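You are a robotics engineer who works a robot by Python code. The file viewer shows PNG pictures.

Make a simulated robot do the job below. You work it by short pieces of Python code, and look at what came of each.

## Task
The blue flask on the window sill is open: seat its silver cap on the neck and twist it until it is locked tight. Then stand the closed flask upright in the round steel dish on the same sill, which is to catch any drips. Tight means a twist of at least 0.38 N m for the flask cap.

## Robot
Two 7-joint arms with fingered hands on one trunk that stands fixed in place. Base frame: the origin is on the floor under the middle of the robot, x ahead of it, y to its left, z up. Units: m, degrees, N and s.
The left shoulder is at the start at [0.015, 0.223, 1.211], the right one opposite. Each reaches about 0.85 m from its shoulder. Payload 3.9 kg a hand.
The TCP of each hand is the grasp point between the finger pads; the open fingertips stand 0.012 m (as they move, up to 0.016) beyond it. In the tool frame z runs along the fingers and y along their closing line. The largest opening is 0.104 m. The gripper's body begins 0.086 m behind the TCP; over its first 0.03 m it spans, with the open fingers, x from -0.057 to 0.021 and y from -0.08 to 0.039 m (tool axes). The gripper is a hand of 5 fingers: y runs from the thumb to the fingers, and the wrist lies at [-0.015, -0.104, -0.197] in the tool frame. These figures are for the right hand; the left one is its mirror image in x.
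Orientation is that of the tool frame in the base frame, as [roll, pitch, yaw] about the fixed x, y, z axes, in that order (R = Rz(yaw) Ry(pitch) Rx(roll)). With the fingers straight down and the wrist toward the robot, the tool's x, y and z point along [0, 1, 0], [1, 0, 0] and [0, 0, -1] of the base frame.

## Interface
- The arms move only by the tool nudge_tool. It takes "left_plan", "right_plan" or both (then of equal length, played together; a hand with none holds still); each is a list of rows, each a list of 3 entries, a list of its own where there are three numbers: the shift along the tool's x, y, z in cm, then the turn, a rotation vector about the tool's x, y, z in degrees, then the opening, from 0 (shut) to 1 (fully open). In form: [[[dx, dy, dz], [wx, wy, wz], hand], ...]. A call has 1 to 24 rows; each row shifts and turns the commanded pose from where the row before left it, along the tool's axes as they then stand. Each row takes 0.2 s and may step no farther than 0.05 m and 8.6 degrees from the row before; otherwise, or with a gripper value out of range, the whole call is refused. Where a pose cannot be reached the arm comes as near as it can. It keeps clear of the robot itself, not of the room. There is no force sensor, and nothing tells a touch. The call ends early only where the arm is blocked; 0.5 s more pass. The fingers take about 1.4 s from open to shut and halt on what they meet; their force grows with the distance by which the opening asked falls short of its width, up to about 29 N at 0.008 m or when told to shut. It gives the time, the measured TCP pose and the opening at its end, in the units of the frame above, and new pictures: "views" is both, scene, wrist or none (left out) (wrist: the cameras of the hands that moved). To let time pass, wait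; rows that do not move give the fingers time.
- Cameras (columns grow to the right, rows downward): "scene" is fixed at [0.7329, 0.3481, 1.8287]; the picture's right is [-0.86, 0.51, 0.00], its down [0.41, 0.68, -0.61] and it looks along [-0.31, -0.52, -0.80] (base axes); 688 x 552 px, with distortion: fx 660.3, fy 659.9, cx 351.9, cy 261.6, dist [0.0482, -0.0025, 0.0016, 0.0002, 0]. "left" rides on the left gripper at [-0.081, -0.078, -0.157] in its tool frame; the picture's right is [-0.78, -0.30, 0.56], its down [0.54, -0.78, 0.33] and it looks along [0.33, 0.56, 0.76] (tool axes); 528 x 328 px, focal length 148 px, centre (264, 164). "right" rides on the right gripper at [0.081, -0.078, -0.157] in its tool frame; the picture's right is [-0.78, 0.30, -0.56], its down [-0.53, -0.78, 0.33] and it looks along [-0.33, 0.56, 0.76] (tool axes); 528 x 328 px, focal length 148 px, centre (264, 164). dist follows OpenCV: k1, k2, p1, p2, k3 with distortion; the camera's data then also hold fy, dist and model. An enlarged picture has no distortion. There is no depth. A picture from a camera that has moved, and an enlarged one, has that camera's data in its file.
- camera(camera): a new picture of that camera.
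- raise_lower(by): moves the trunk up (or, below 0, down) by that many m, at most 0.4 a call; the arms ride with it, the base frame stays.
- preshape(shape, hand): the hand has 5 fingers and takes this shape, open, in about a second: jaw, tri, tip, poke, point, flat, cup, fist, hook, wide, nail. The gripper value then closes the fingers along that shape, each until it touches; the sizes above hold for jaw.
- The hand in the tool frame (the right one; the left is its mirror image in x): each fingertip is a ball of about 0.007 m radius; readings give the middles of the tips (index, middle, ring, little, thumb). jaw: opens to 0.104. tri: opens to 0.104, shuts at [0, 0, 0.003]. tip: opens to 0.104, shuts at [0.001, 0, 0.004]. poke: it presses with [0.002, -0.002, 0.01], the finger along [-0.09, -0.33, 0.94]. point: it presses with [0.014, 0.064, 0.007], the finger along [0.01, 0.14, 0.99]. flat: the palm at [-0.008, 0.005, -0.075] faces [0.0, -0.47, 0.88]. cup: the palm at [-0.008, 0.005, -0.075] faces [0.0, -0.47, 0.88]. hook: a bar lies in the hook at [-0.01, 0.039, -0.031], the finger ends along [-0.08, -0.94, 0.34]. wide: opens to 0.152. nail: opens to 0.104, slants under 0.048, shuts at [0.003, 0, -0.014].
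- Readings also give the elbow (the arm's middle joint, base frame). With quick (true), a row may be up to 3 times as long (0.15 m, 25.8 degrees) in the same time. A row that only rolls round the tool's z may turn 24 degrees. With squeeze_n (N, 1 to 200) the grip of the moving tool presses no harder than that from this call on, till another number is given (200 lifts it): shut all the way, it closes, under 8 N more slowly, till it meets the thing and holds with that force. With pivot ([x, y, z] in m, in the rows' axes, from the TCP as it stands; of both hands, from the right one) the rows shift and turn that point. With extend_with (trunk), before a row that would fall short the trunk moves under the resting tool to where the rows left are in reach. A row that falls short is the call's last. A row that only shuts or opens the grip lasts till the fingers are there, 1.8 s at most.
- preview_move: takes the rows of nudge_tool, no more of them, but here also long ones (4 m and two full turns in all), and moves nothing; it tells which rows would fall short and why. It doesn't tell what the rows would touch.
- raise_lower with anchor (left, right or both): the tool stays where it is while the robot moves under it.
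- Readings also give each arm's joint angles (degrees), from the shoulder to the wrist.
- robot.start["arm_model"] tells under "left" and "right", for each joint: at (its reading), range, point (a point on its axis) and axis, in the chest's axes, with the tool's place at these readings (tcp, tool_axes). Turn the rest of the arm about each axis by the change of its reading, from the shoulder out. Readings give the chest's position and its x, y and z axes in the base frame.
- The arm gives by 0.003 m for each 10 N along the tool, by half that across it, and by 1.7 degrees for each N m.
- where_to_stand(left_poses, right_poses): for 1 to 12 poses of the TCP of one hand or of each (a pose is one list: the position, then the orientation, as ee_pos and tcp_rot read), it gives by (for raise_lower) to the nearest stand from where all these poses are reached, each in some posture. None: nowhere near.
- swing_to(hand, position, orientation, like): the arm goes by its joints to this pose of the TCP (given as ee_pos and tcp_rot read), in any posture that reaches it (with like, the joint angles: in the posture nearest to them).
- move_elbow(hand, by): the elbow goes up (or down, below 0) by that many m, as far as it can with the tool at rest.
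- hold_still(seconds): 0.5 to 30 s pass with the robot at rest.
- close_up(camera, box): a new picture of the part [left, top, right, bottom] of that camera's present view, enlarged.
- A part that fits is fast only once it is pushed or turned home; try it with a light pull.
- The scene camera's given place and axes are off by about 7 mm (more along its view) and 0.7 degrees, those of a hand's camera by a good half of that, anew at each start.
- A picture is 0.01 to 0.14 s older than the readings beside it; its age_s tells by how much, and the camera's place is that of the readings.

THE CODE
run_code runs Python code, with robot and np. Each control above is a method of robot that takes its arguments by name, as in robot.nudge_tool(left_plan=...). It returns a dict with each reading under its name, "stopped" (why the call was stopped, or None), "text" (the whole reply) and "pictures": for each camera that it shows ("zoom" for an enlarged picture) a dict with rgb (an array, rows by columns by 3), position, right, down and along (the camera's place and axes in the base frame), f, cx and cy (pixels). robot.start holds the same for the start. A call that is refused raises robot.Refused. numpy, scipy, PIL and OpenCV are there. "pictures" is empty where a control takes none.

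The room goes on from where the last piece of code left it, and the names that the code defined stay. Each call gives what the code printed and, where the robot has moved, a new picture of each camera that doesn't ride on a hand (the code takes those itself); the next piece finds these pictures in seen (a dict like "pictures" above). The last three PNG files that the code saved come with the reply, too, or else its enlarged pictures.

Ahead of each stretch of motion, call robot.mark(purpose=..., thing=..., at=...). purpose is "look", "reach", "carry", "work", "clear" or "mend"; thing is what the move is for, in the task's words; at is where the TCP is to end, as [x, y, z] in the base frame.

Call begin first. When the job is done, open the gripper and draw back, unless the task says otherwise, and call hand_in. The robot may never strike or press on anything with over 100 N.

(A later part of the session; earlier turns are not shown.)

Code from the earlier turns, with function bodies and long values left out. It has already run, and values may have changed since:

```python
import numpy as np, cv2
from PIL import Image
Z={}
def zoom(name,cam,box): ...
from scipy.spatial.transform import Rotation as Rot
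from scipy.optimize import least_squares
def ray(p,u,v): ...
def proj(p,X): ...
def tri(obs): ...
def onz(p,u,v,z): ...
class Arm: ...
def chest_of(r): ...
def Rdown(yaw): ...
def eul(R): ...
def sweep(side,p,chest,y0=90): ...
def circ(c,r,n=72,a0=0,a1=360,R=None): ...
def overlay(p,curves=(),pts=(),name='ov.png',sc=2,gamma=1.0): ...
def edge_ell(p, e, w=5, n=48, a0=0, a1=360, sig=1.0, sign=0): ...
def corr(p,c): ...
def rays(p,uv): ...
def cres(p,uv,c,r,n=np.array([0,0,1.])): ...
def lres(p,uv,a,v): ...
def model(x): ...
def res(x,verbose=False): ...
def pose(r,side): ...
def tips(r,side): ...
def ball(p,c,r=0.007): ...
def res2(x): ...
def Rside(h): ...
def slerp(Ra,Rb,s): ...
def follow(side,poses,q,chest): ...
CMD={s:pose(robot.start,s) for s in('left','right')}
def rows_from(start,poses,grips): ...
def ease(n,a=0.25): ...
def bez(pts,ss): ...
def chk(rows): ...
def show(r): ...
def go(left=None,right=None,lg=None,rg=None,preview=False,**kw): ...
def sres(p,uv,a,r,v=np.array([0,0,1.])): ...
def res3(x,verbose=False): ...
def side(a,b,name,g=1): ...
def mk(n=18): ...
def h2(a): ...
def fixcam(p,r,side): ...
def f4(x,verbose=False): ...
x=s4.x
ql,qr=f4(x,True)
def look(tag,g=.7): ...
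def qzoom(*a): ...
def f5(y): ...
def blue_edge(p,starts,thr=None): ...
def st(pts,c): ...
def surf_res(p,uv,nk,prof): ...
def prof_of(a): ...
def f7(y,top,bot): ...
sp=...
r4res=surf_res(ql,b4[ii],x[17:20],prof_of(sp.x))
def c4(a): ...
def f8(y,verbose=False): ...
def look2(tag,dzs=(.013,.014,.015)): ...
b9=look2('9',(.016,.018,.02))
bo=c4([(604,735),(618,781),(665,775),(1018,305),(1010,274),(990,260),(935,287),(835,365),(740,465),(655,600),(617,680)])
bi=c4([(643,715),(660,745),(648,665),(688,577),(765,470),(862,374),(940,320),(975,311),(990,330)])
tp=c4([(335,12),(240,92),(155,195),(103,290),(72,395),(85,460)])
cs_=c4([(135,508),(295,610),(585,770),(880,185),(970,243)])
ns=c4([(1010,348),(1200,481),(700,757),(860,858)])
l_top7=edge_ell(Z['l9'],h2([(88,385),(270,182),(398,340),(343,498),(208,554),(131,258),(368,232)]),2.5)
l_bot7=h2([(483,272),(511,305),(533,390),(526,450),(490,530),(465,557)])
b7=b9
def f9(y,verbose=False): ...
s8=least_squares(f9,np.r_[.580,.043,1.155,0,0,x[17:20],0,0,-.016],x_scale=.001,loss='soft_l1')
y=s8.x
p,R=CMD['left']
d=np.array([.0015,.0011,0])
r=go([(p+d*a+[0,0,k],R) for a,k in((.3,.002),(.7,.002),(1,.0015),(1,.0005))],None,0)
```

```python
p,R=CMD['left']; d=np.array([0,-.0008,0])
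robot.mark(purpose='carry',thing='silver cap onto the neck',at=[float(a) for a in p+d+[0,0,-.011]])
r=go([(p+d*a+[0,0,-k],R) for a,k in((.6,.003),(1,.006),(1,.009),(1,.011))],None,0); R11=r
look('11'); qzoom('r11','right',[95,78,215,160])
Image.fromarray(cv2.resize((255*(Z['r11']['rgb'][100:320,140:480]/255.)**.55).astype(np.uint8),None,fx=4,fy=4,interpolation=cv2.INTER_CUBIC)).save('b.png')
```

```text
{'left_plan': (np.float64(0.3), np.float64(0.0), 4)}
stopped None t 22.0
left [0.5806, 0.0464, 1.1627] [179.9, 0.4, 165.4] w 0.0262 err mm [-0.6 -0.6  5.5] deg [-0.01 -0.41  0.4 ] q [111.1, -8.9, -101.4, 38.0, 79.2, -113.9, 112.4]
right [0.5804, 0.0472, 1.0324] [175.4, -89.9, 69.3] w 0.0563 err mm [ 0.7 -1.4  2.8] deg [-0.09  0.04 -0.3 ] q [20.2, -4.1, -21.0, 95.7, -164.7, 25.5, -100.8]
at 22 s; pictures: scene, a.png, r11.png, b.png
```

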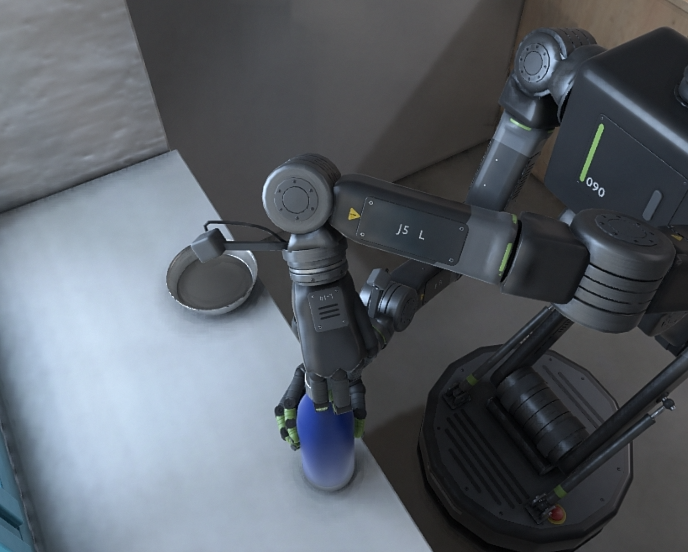

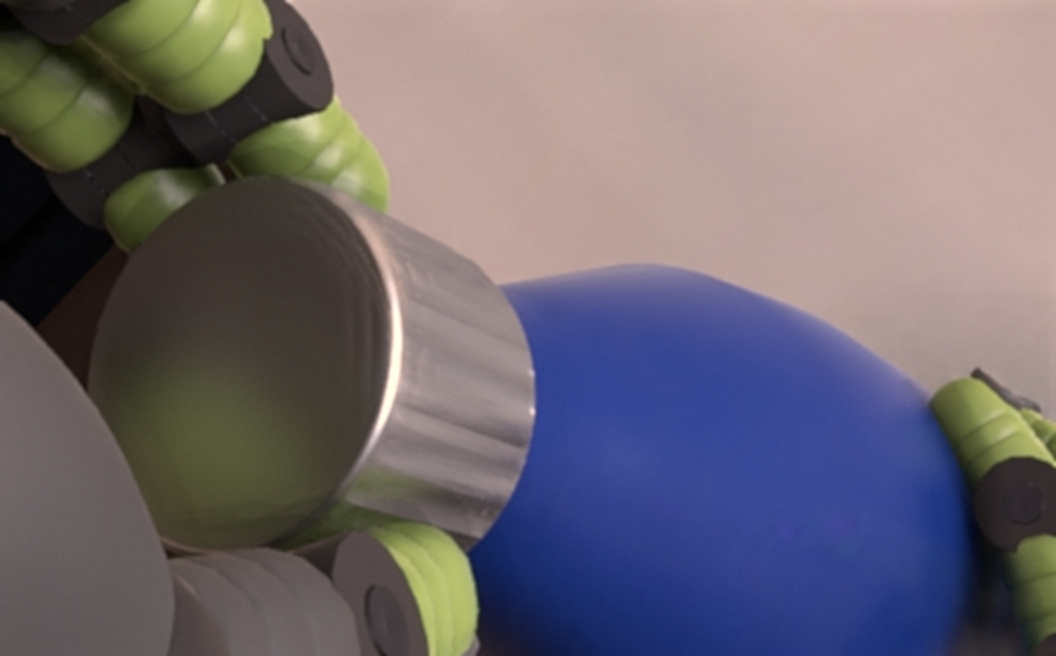

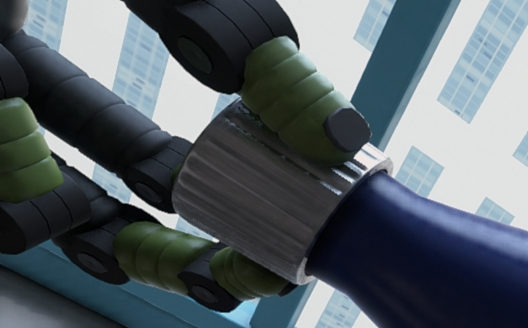

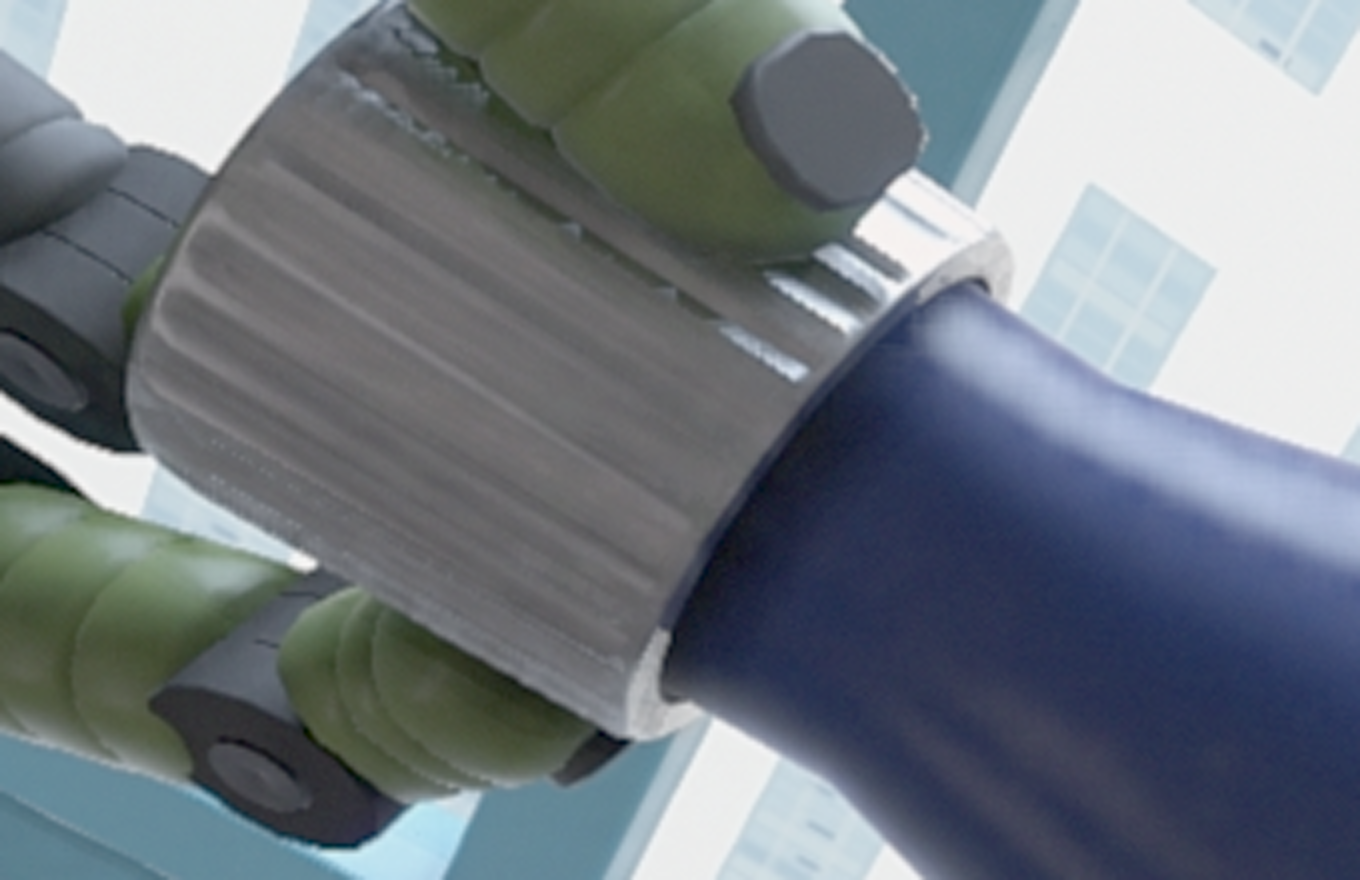

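```python
PIV=np.array([.0003,-.0017,0])
def twist(angles,dzs):
    p,R=CMD['left']; c=p+R@PIV; out=[]
    for a,dz in zip(angles,dzs):
        R2=Rot.from_euler('z',-a,degrees=True).as_matrix()@R
        out.append((c-R2@PIV+[0,0,dz],R2))
    return out
for tot in(170,178):
    n=23; ss=ease(n,.08); dzs=np.minimum(1,np.arange(1,n+1)/2)*.004-.002*ss
    lp=twist(tot*ss,dzs); r=go(lp,None,0,preview=True)
print(R11['text'])
```

```text
{'left_plan': (np.float64(0.2), np.float64(7.93), 23)}
every row is in reach
left fingertips at the last pose, as now bent (base frame): [[0.571, 0.023, 1.155], [0.589, 0.021, 1.155], [0.606, 0.044, 1.223], [0.618, 0.045, 1.229], [0.582, 0.067, 1.155]]
{'left_plan': (np.float64(0.2), np.float64(8.3), 23)}
every row is in reach
left fingertips at the last pose, as now bent (base frame): [[0.568, 0.025, 1.155], [0.586, 0.021, 1.155], [0.606, 0.041, 1.223], [0.618, 0.04, 1.229], [0.586, 0.067, 1.155]]
clock: 22.0
left_ee_pos: [0.5806, 0.0464, 1.1627]
left_tcp_rot: [179.9, 0.4, 165.4]
left_width: 0.0262
left_shape: tri
left_fingertips: [[-0.0078, 0.0196, 0.0027], [0.0088, 0.0208, 0.0034], [0.0249, -0.0046, -0.0643], [0.0364, -0.0063, -0.0716], [-0.0001, -0.0248, 0.003]]
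left_joint angles: [111.1, -8.9, -101.4, 38.0, 79.2, -113.9, 112.4]
left_elbow: [0.3194, 0.1524, 1.315]
right_ee_pos: [0.5804, 0.0472, 1.0324]
right_tcp_rot: [175.4, -89.9, 69.3]
right_width: 0.0563
right_shape: jaw
right_fingertips: [[0.0064, 0.04, 0.0041], [-0.0106, 0.0403, 0.0036], [-0.0279, 0.0412, 0.0004], [-0.0427, 0.04, -0.0116], [0.0003, -0.0389, 0.0029]]
right_joint angles: [20.2, -4.1, -21.0, 95.7, -164.7, 25.5, -100.8]
right_elbow: [0.1391, -0.1906, 0.9082]
left joints allow a turn about the tool's z of: [180.0, -10.0]
trunk travel left (down, up): [-0.325, 0.066]
chest position: [-0.024, 0.0013, 1.209]
chest axes: [[0.9998, 0.0, -0.0189], [0.0, 1.0, 0.0001], [0.0189, -0.0001, 0.9998]]
at 22 s; pictures: scene
```

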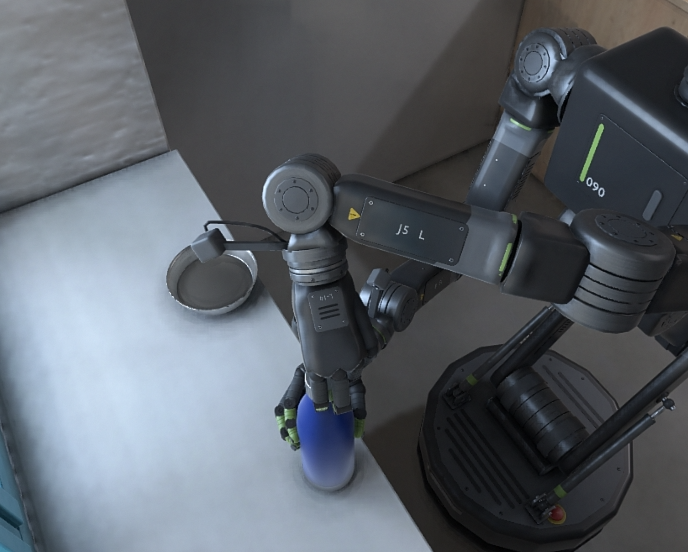

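```python
n=22; ss=ease(n,.08); dzs=np.minimum(1,np.arange(1,n+1)/2)*.004-.002*ss
lp=twist(165*ss,dzs)
robot.mark(purpose='work',thing='silver cap, twisted clockwise',at=[float(a) for a in lp[-1][0]])
r=go(lp,None,0); R12=r; print(r['text'])
def look3(tag):
    qzoom('l'+tag,'left',[236,158,324,213]); qzoom('r'+tag,'right',[95,78,215,160]); qzoom('s'+tag,'scene',[270,370,400,500])
    overlay(Z['l'+tag],name='a.png')
    Image.fromarray(cv2.resize((255*(Z['r'+tag]['rgb'][100:320,140:480]/255.)**.55).astype(np.uint8),None,fx=4,fy=4,interpolation=cv2.INTER_CUBIC)).save('b.png')
    overlay(Z['s'+tag],name='c.png',sc=1,gamma=.8)
look3('12')
```

```text
{'left_plan': (np.float64(0.2), np.float64(8.04), 22)}
stopped None t 27.0
left [0.5793, 0.0429, 1.1596] [179.9, -0.1, 0.2] w 0.0269 err mm [-0.9 -0.8  0.4] deg [-0.1 -0.1  0.2] q [99.3, 12.5, -72.7, 43.2, 112.6, -88.0, -54.5]
right [0.5806, 0.0471, 1.0323] [-142.6, -89.9, 27.2] w 0.0562 err mm [ 0.9 -1.5  2.7] deg [-0.05  0.09 -0.4 ] q [20.0, -4.1, -20.8, 95.6, -164.5, 25.3, -101.1]
clock: 27.0
left_ee_pos: [0.5793, 0.0429, 1.1596]
left_tcp_rot: [179.9, -0.1, 0.2]
left_width: 0.0269
left_shape: tri
left_fingertips: [[-0.0078, 0.0196, 0.0027], [0.0088, 0.0208, 0.0034], [0.0249, -0.0046, -0.0643], [0.0364, -0.0063, -0.0716], [0.0016, -0.0249, 0.003]]
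left_joint angles: [99.3, 12.5, -72.7, 43.2, 112.6, -88.0, -54.5]
left_elbow: [0.3355, 0.2759, 1.2628]
right_ee_pos: [0.5806, 0.0471, 1.0323]
right_tcp_rot: [-142.6, -89.9, 27.2]
right_width: 0.0562
right_shape: jaw
right_fingertips: [[0.0064, 0.04, 0.0041], [-0.0106, 0.0403, 0.0036], [-0.0279, 0.0412, 0.0004], [-0.0439, 0.041, -0.0124], [0.0003, -0.0389, 0.0029]]
right_joint angles: [20.0, -4.1, -20.8, 95.6, -164.5, 25.3, -101.1]
right_elbow: [0.1394, -0.193, 0.909]
left joints allow a turn about the tool's z of: [10.0, -170.0]
trunk travel left (down, up): [-0.325, 0.066]
chest position: [-0.0238, 0.0001, 1.211]
chest axes: [[0.9998, 0.0, -0.0186], [0.0, 1.0, -0.0006], [0.0186, 0.0006, 0.9998]]
at 27 s; pictures: scene, a.png, b.png, c.png
```

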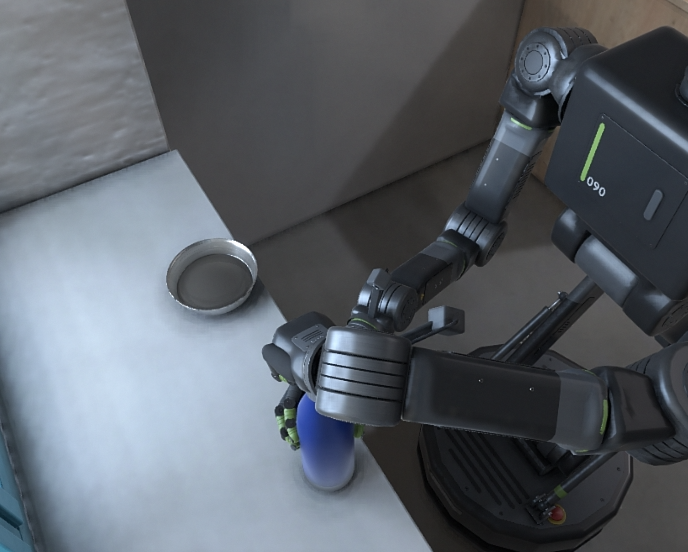

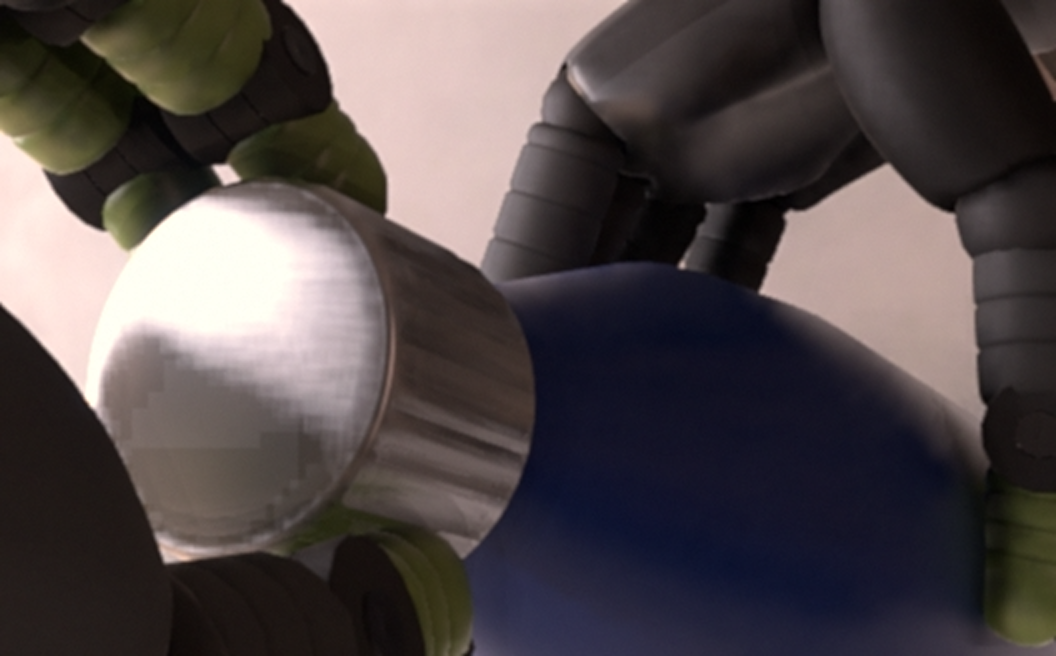

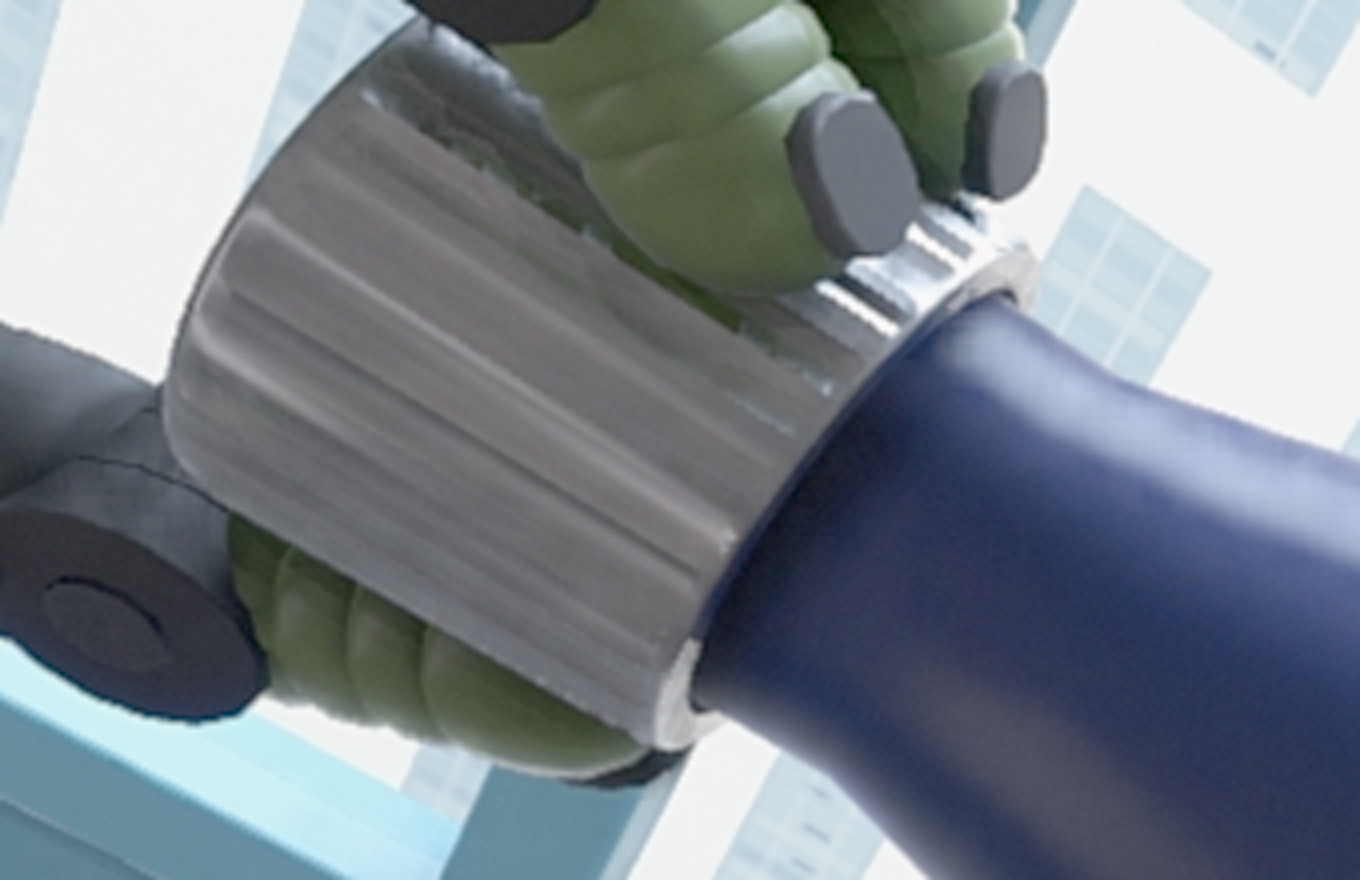

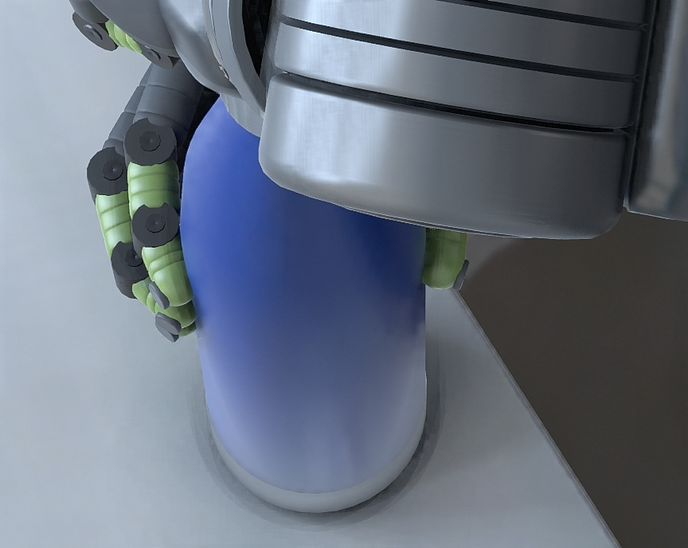

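```python
def regrip(yaw,ptarget):
    p,R=CMD['left']; y0=eul(R)[2]; tot=yaw-y0
    m=int(np.ceil((tot-26)/15)); steps=[5,8]+[(tot-26)/m]*m+[8,5]
    ys=y0+np.cumsum(steps); ptarget=np.array(ptarget); mid=(p+ptarget)/2; mid[2]=ptarget[2]
    pos=[(p+mid)/2,mid]+[mid]*m+[(mid+ptarget)/2,ptarget]
    poses=[(p,R)]+[(a,Rdown(y)) for a,y in zip(pos,ys)]
    grips=[.62]*(len(poses)-1)+[.55]
    return poses,grips
lp,g=regrip(163,[.5806,.0468,1.1618])
rows=rows_from(CMD['left'],lp,g); print(rows[:4])
r=go(lp,None,g,preview=True)
robot.mark(purpose='reach',thing='silver cap, new grip for the next twist',at=[float(a) for a in lp[-1][0]])
r=go(lp,None,g); R13=r
look3('13')
```

```text
[[[0.0, 0.0, 0.0], [0.0, 0.0, 0.0], 0.62], [[0.0107, -0.0766, -0.13], [0.0, 0.0, -5.0], 0.62], [[0.0174, -0.0754, -0.13], [0.0, 0.0, -8.0], 0.62], [[0.0, 0.0, 0.0], [0.0, 0.0, -13.7], 0.62]]
{'left_plan': (np.float64(0.15), np.float64(13.7), 15)}
every row is in reach
left fingertips at the last pose, as now bent (base frame): [[0.594, 0.062, 1.158], [0.577, 0.067, 1.158], [0.556, 0.049, 1.226], [0.544, 0.05, 1.232], [0.573, 0.022, 1.157]]
{'left_plan': (np.float64(0.15), np.float64(13.7), 15)}
stopped None t 31.5
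left [0.5806, 0.0445, 1.1613] [-179.9, -0.1, 163.4] w 0.0544 err mm [ 0.  -2.3 -0.5] deg [-0.07  0.12  0.4 ] q [112.0, -8.2, -103.9, 40.2, 82.1, -112.3, 112.0]
right [0.5808, 0.0471, 1.0322] [152.6, -90.0, 92.0] w 0.0559 err mm [ 1.1 -1.5  2.6] deg [-0.   0.  -0.4] q [20.0, -4.1, -21.0, 95.6, -164.5, 25.1, -101.1]
at 32 s; pictures: scene, a.png, b.png, c.png
```

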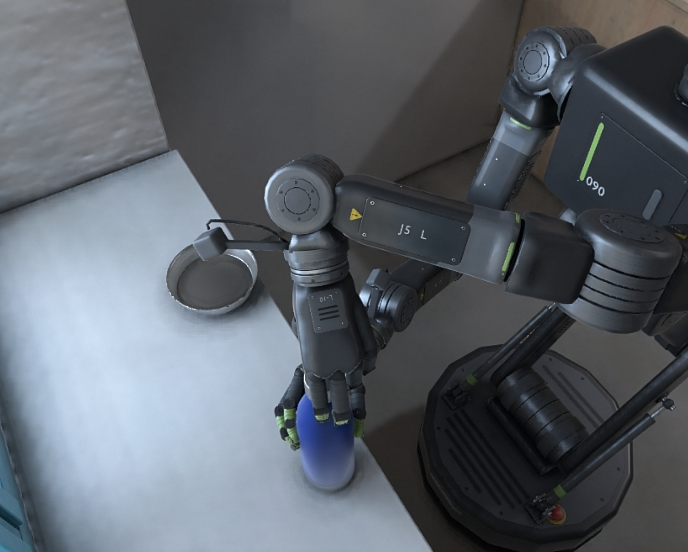

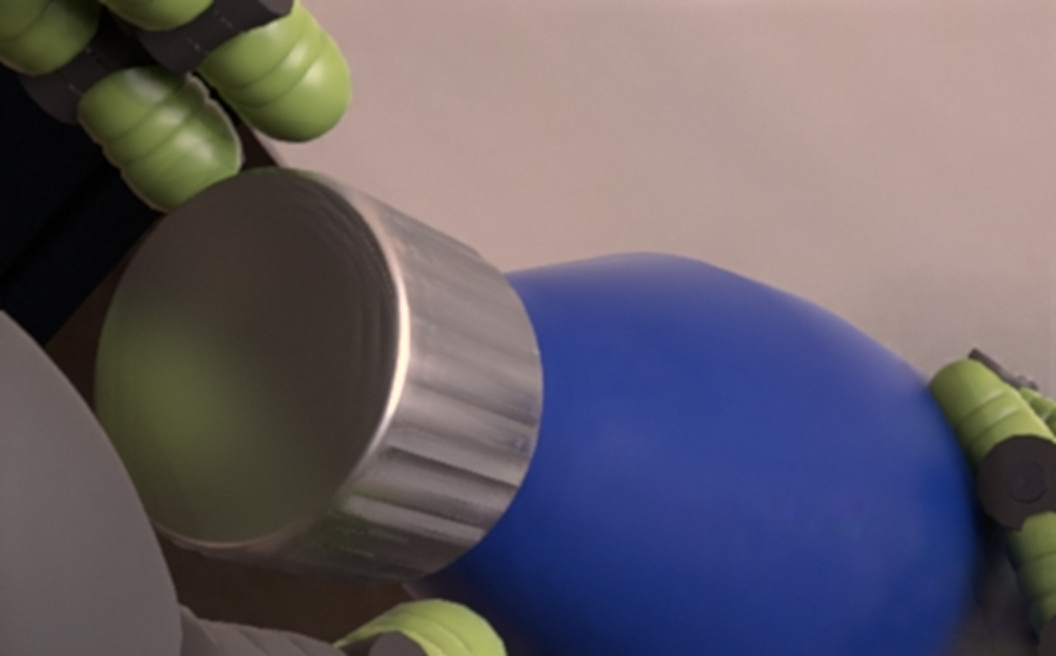

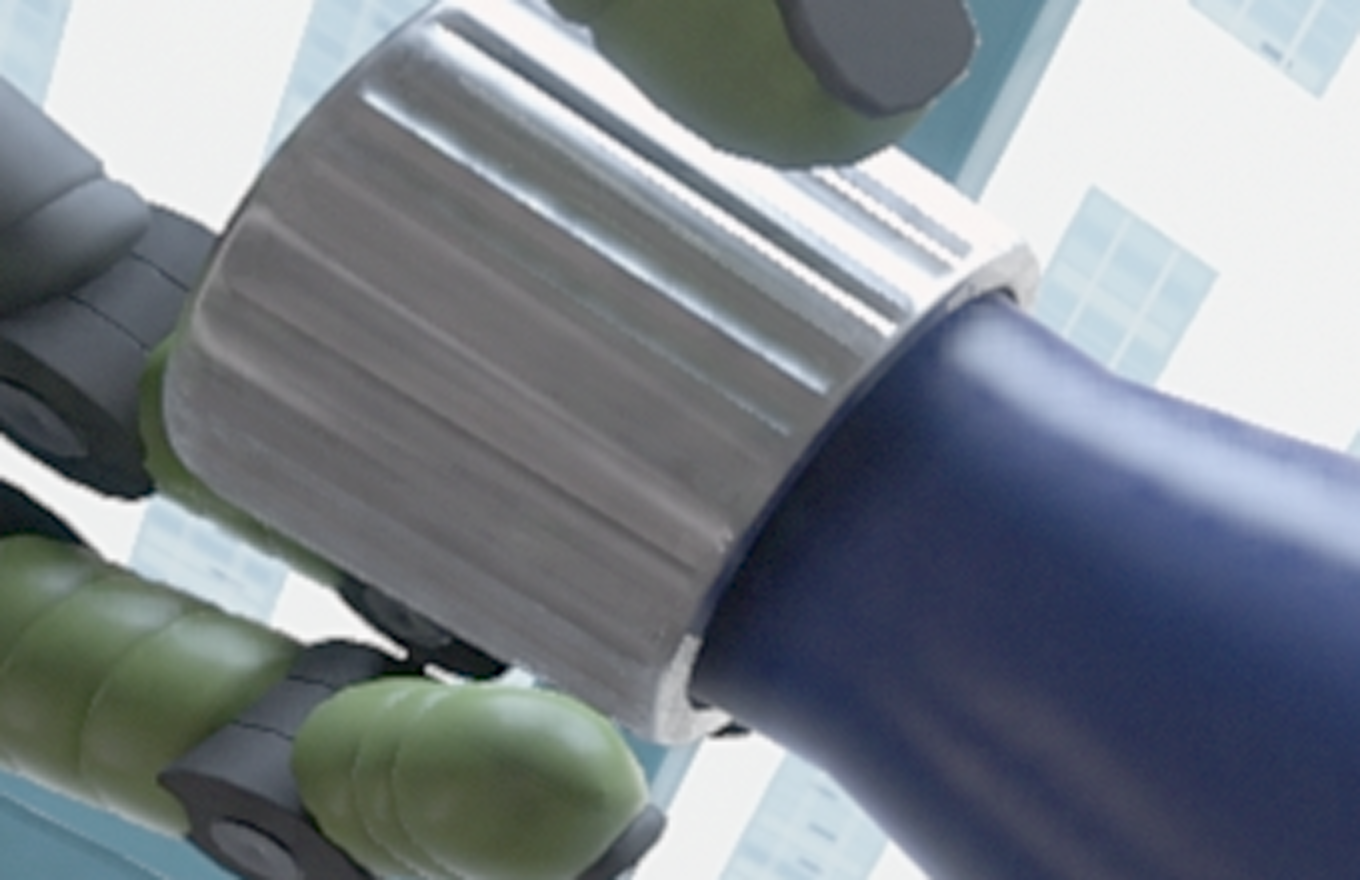

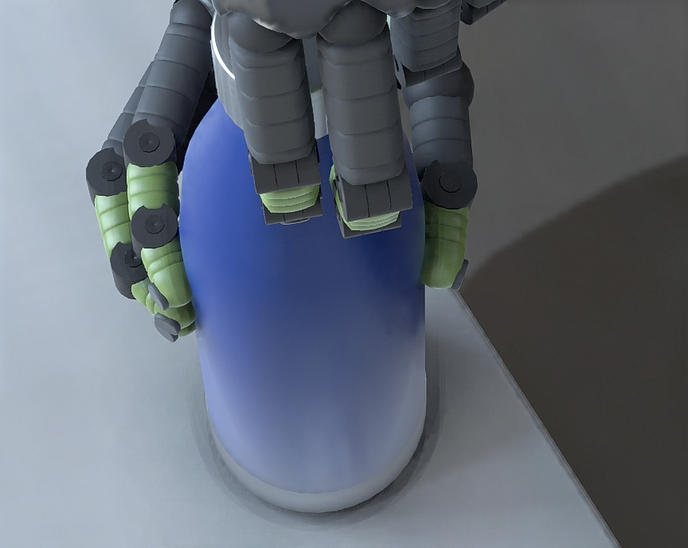

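```python
n=14; ss=ease(n,.12)
lp=[CMD['left']]+twist(105*ss,-.0016*ss)
robot.mark(purpose='work',thing='silver cap, twisted clockwise',at=[float(a) for a in lp[-1][0]])
r=go(lp,None,0); R14=r; print(r['left_fingertips'],r['right_fingertips'])
look3('14')
```

```text
{'left_plan': (np.float64(0.03), np.float64(8.32), 15)}
stopped None t 36.0
left [0.5799, 0.0448, 1.1599] [-180.0, 0.1, 58.2] w 0.0258 err mm [-1.2  0.7 -0.3] deg [-0.08  0.05  0.2 ] q [108.0, 24.5, -90.1, 77.5, 89.0, -65.9, 24.3]
right [0.5818, 0.0496, 1.0299] [89.8, -89.7, 154.8] w 0.0559 err mm [2.1 1.  0.3] deg [-0.13 -0.27 -0.4 ] q [20.0, -4.1, -21.0, 95.6, -164.6, 25.0, -101.0]
[[-0.0102, 0.0212, 0.0043], [0.0099, 0.0199, 0.0044], [0.025, -0.0032, -0.0665], [0.0366, -0.0059, -0.0705], [0.0003, -0.0227, 0.0035]] [[0.0064, 0.04, 0.0041], [-0.0106, 0.0403, 0.0036], [-0.0264, 0.0402, -0.0007], [-0.042, 0.0405, -0.0122], [0.0014, -0.0391, 0.0029]]
at 36 s; pictures: scene, a.png, b.png, c.png
```

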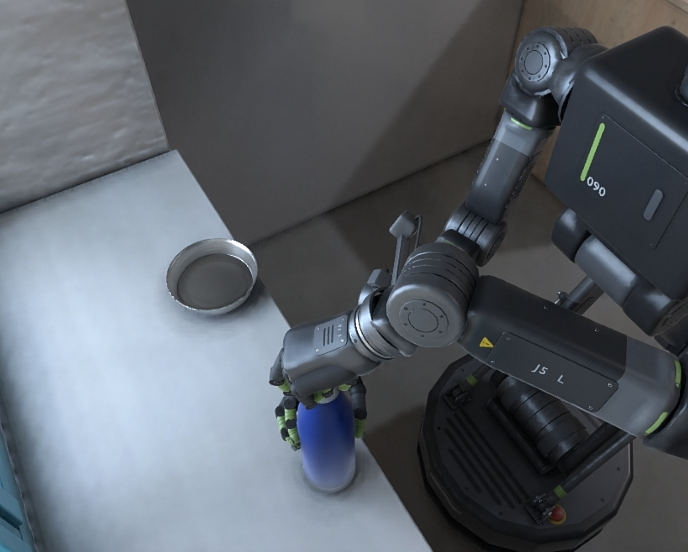

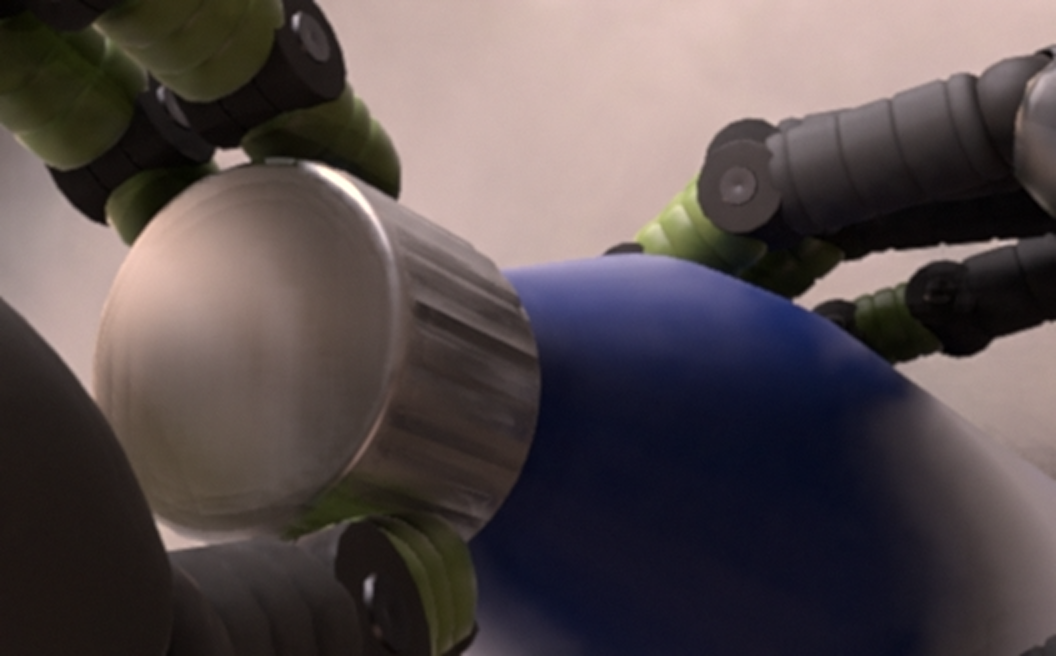

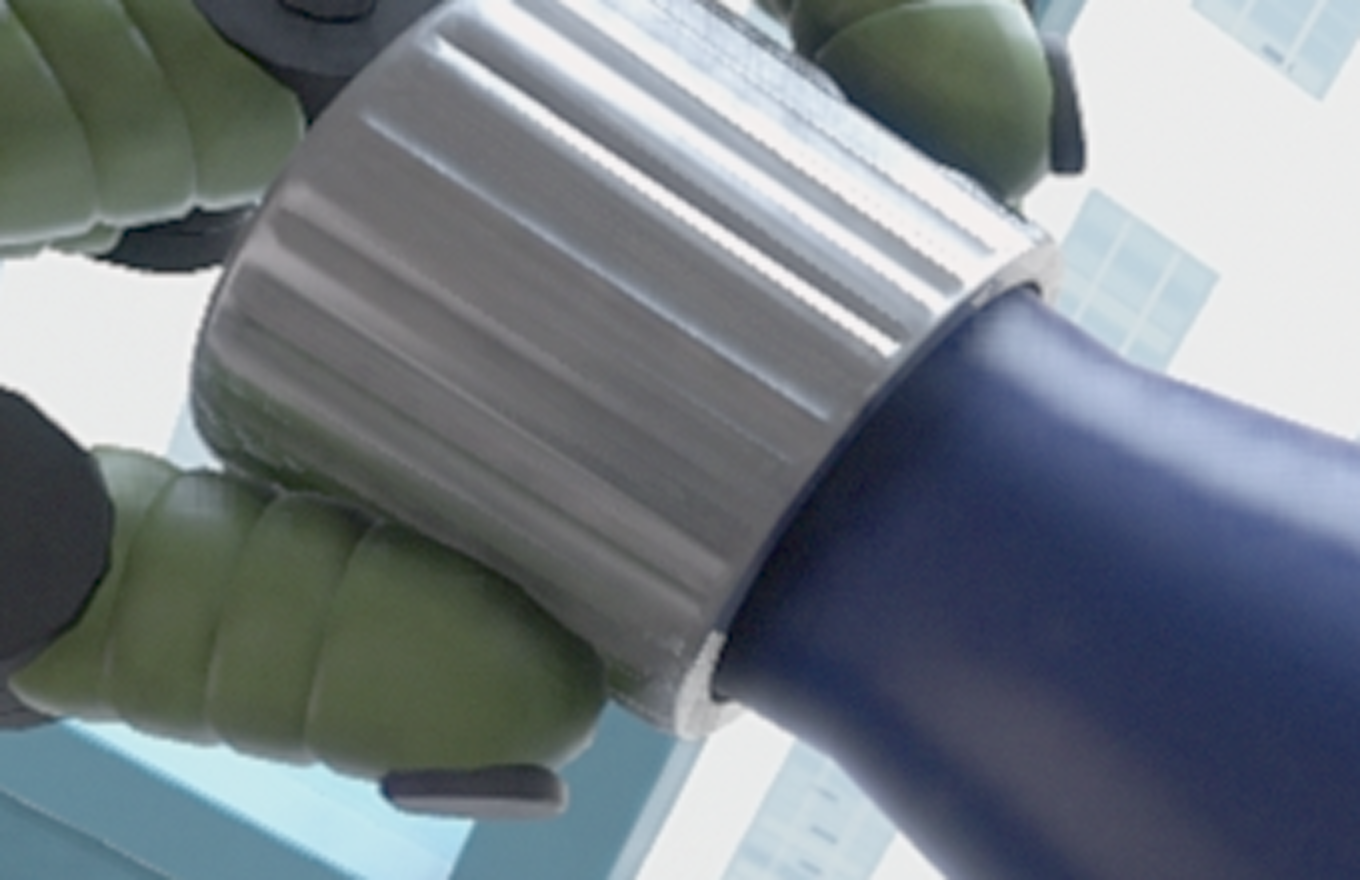

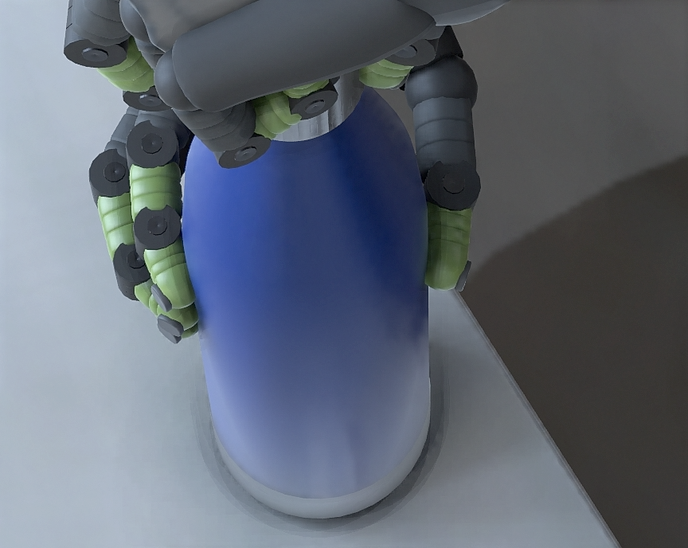

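```python
n=8; ss=ease(n,.15)
lp=twist(58*ss,-.0008*ss)
robot.mark(purpose='work',thing='silver cap, twisted clockwise',at=[float(a) for a in lp[-1][0]])
r=go(lp,None,0); R15=r; print(r['left_fingertips'],r['right_fingertips'])
look3('15')
```

```text
{'left_plan': (np.float64(0.03), np.float64(8.28), 8)}
stopped None t 38.1
left [0.5806, 0.0438, 1.1588] [-179.9, 0.1, 0.1] w 0.0258 err mm [ 1.1  0.2 -0.6] deg [0.1 0.1 0.1] q [99.3, 12.4, -72.9, 43.0, 112.8, -88.3, -54.8]
right [0.5818, 0.0491, 1.0301] [87.6, -89.9, 156.9] w 0.0557 err mm [2.1 0.5 0.5] deg [-0.04 -0.09 -0.5 ] q [19.9, -4.2, -20.9, 95.7, -164.8, 25.1, -101.0]
[[-0.0102, 0.0212, 0.0043], [0.0099, 0.0199, 0.0044], [0.025, -0.0032, -0.0665], [0.0366, -0.0059, -0.0705], [0.0003, -0.0227, 0.0035]] [[0.0058, 0.0381, 0.0042], [-0.0106, 0.0403, 0.0036], [-0.0283, 0.0398, 0.0001], [-0.042, 0.0405, -0.0122], [0.0003, -0.0392, 0.0029]]
at 38 s; pictures: scene, a.png, b.png, c.png
```

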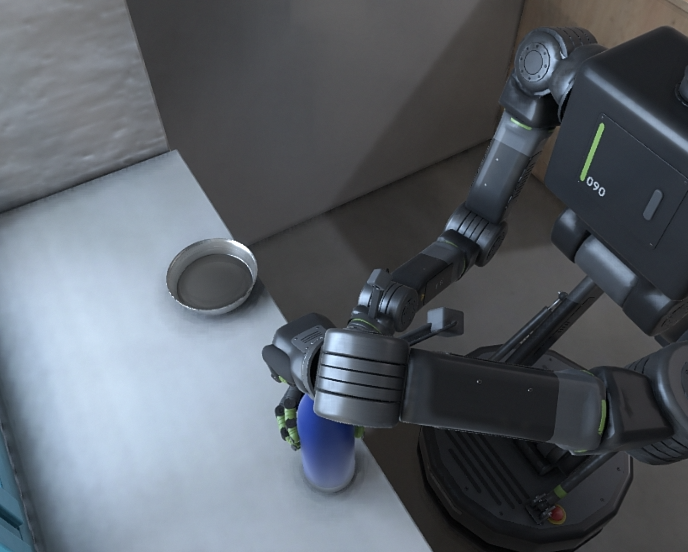

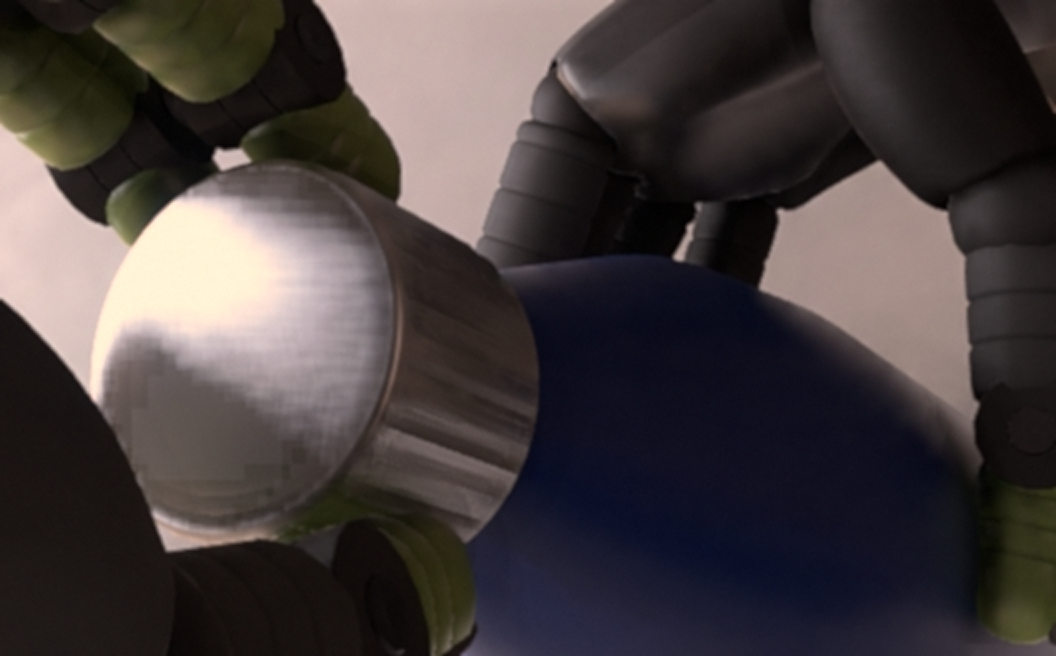

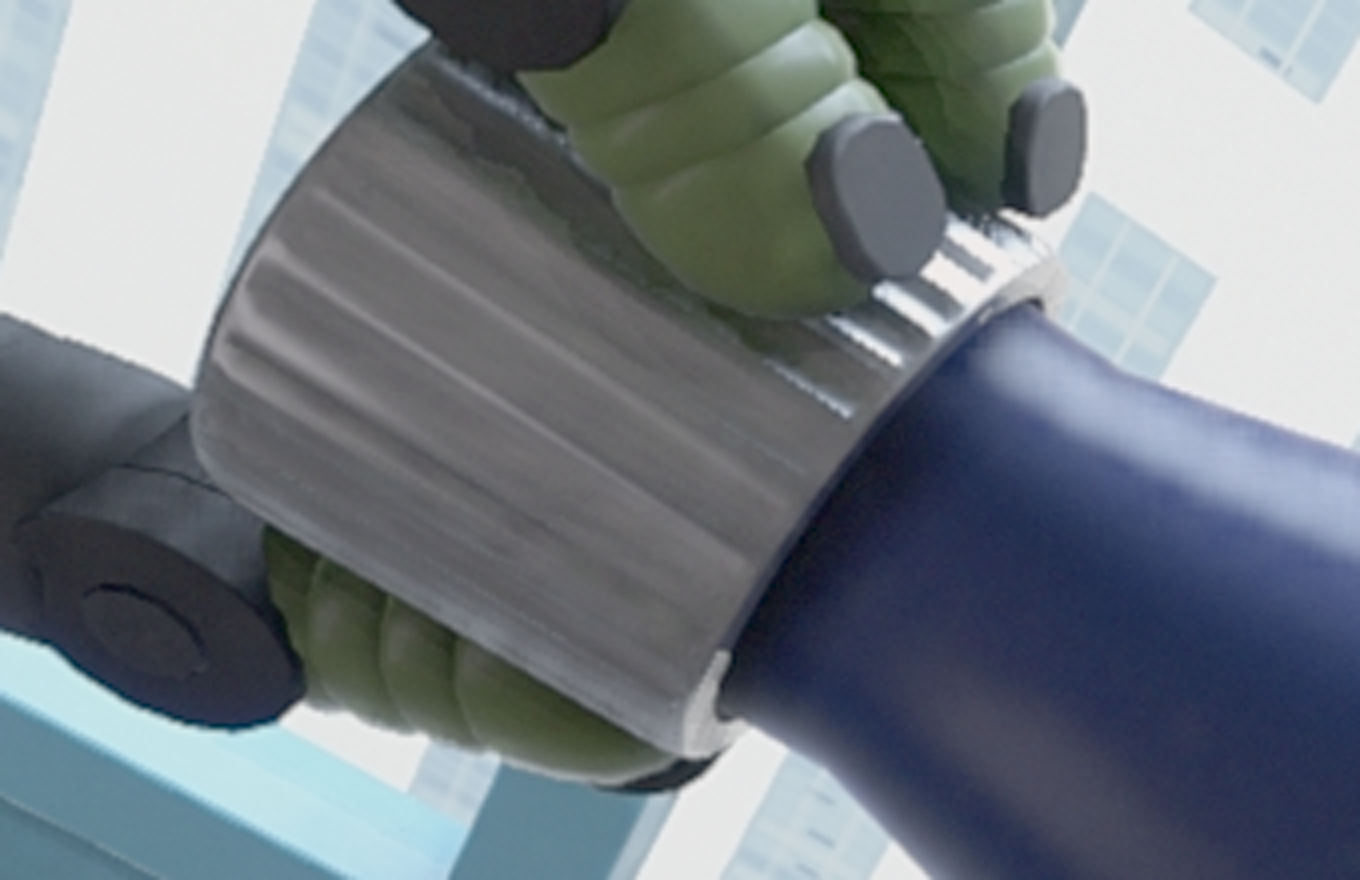

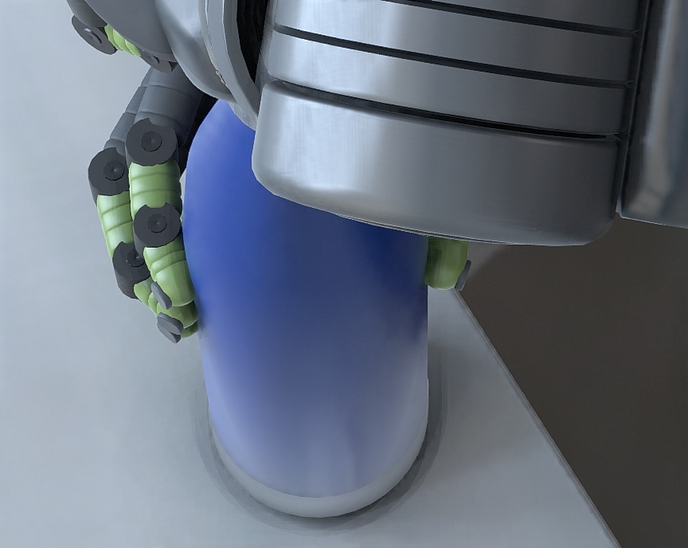

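```python
lp,g=regrip(163,[.5804,.0472,1.1602])
robot.mark(purpose='reach',thing='silver cap, new grip for the next twist',at=[float(a) for a in lp[-1][0]])
r=go(lp,None,g); R16=r
look3('16')
assert r['stopped'] is None
n=11; ss=ease(n,.12)
lp=[CMD['left']]+twist(80*ss,-.0012*ss)
robot.mark(purpose='work',thing='silver cap, twisted clockwise',at=[float(a) for a in lp[-1][0]])
r=go(lp,None,0); R17=r; print(r['left_fingertips'],r['right_fingertips'])
look3('17')
```

```text
{'left_plan': (np.float64(0.1), np.float64(13.7), 15)}
stopped None t 42.9
left [0.5792, 0.0473, 1.1585] [180.0, -0.1, 163.1] w 0.057 err mm [-1.2  0.1 -1.7] deg [0.03 0.1  0.1 ] q [111.7, -7.4, -102.3, 41.4, 80.5, -112.9, 112.1]
right [0.5823, 0.0491, 1.0298] [-3.7, -89.8, -111.7] w 0.0557 err mm [2.6 0.5 0.2] deg [ 0.19 -0.07 -0.4 ] q [20.1, -4.2, -20.9, 95.8, -164.6, 25.5, -101.0]
{'left_plan': (np.float64(0.03), np.float64(8.05), 12)}
stopped None t 47.4
left [0.5805, 0.0442, 1.1591] [179.9, 0.0, 83.2] w 0.0258 err mm [-0.8 -1.   0.1] deg [-0.01 -0.1   0.2 ] q [109.4, 21.0, -91.6, 80.6, 76.0, -75.7, 55.4]
right [0.5804, 0.0479, 1.0316] [38.5, -89.9, -153.9] w 0.0557 err mm [ 0.7 -0.7  2. ] deg [ 0.04 -0.09 -0.4 ] q [19.8, -4.1, -21.0, 95.6, -164.6, 24.9, -101.1]
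[[-0.009, 0.0207, 0.0031], [0.0095, 0.0191, 0.0042], [0.0252, -0.0039, -0.0657], [0.0377, -0.0056, -0.0709], [-0.0001, -0.0247, 0.0033]] [[0.0063, 0.0399, 0.0039], [-0.0106, 0.0403, 0.0036], [-0.0272, 0.0402, -0.0002], [-0.042, 0.0405, -0.0122], [0.0003, -0.0392, 0.0029]]
at 47 s; pictures: scene, a.png, b.png, c.png
```

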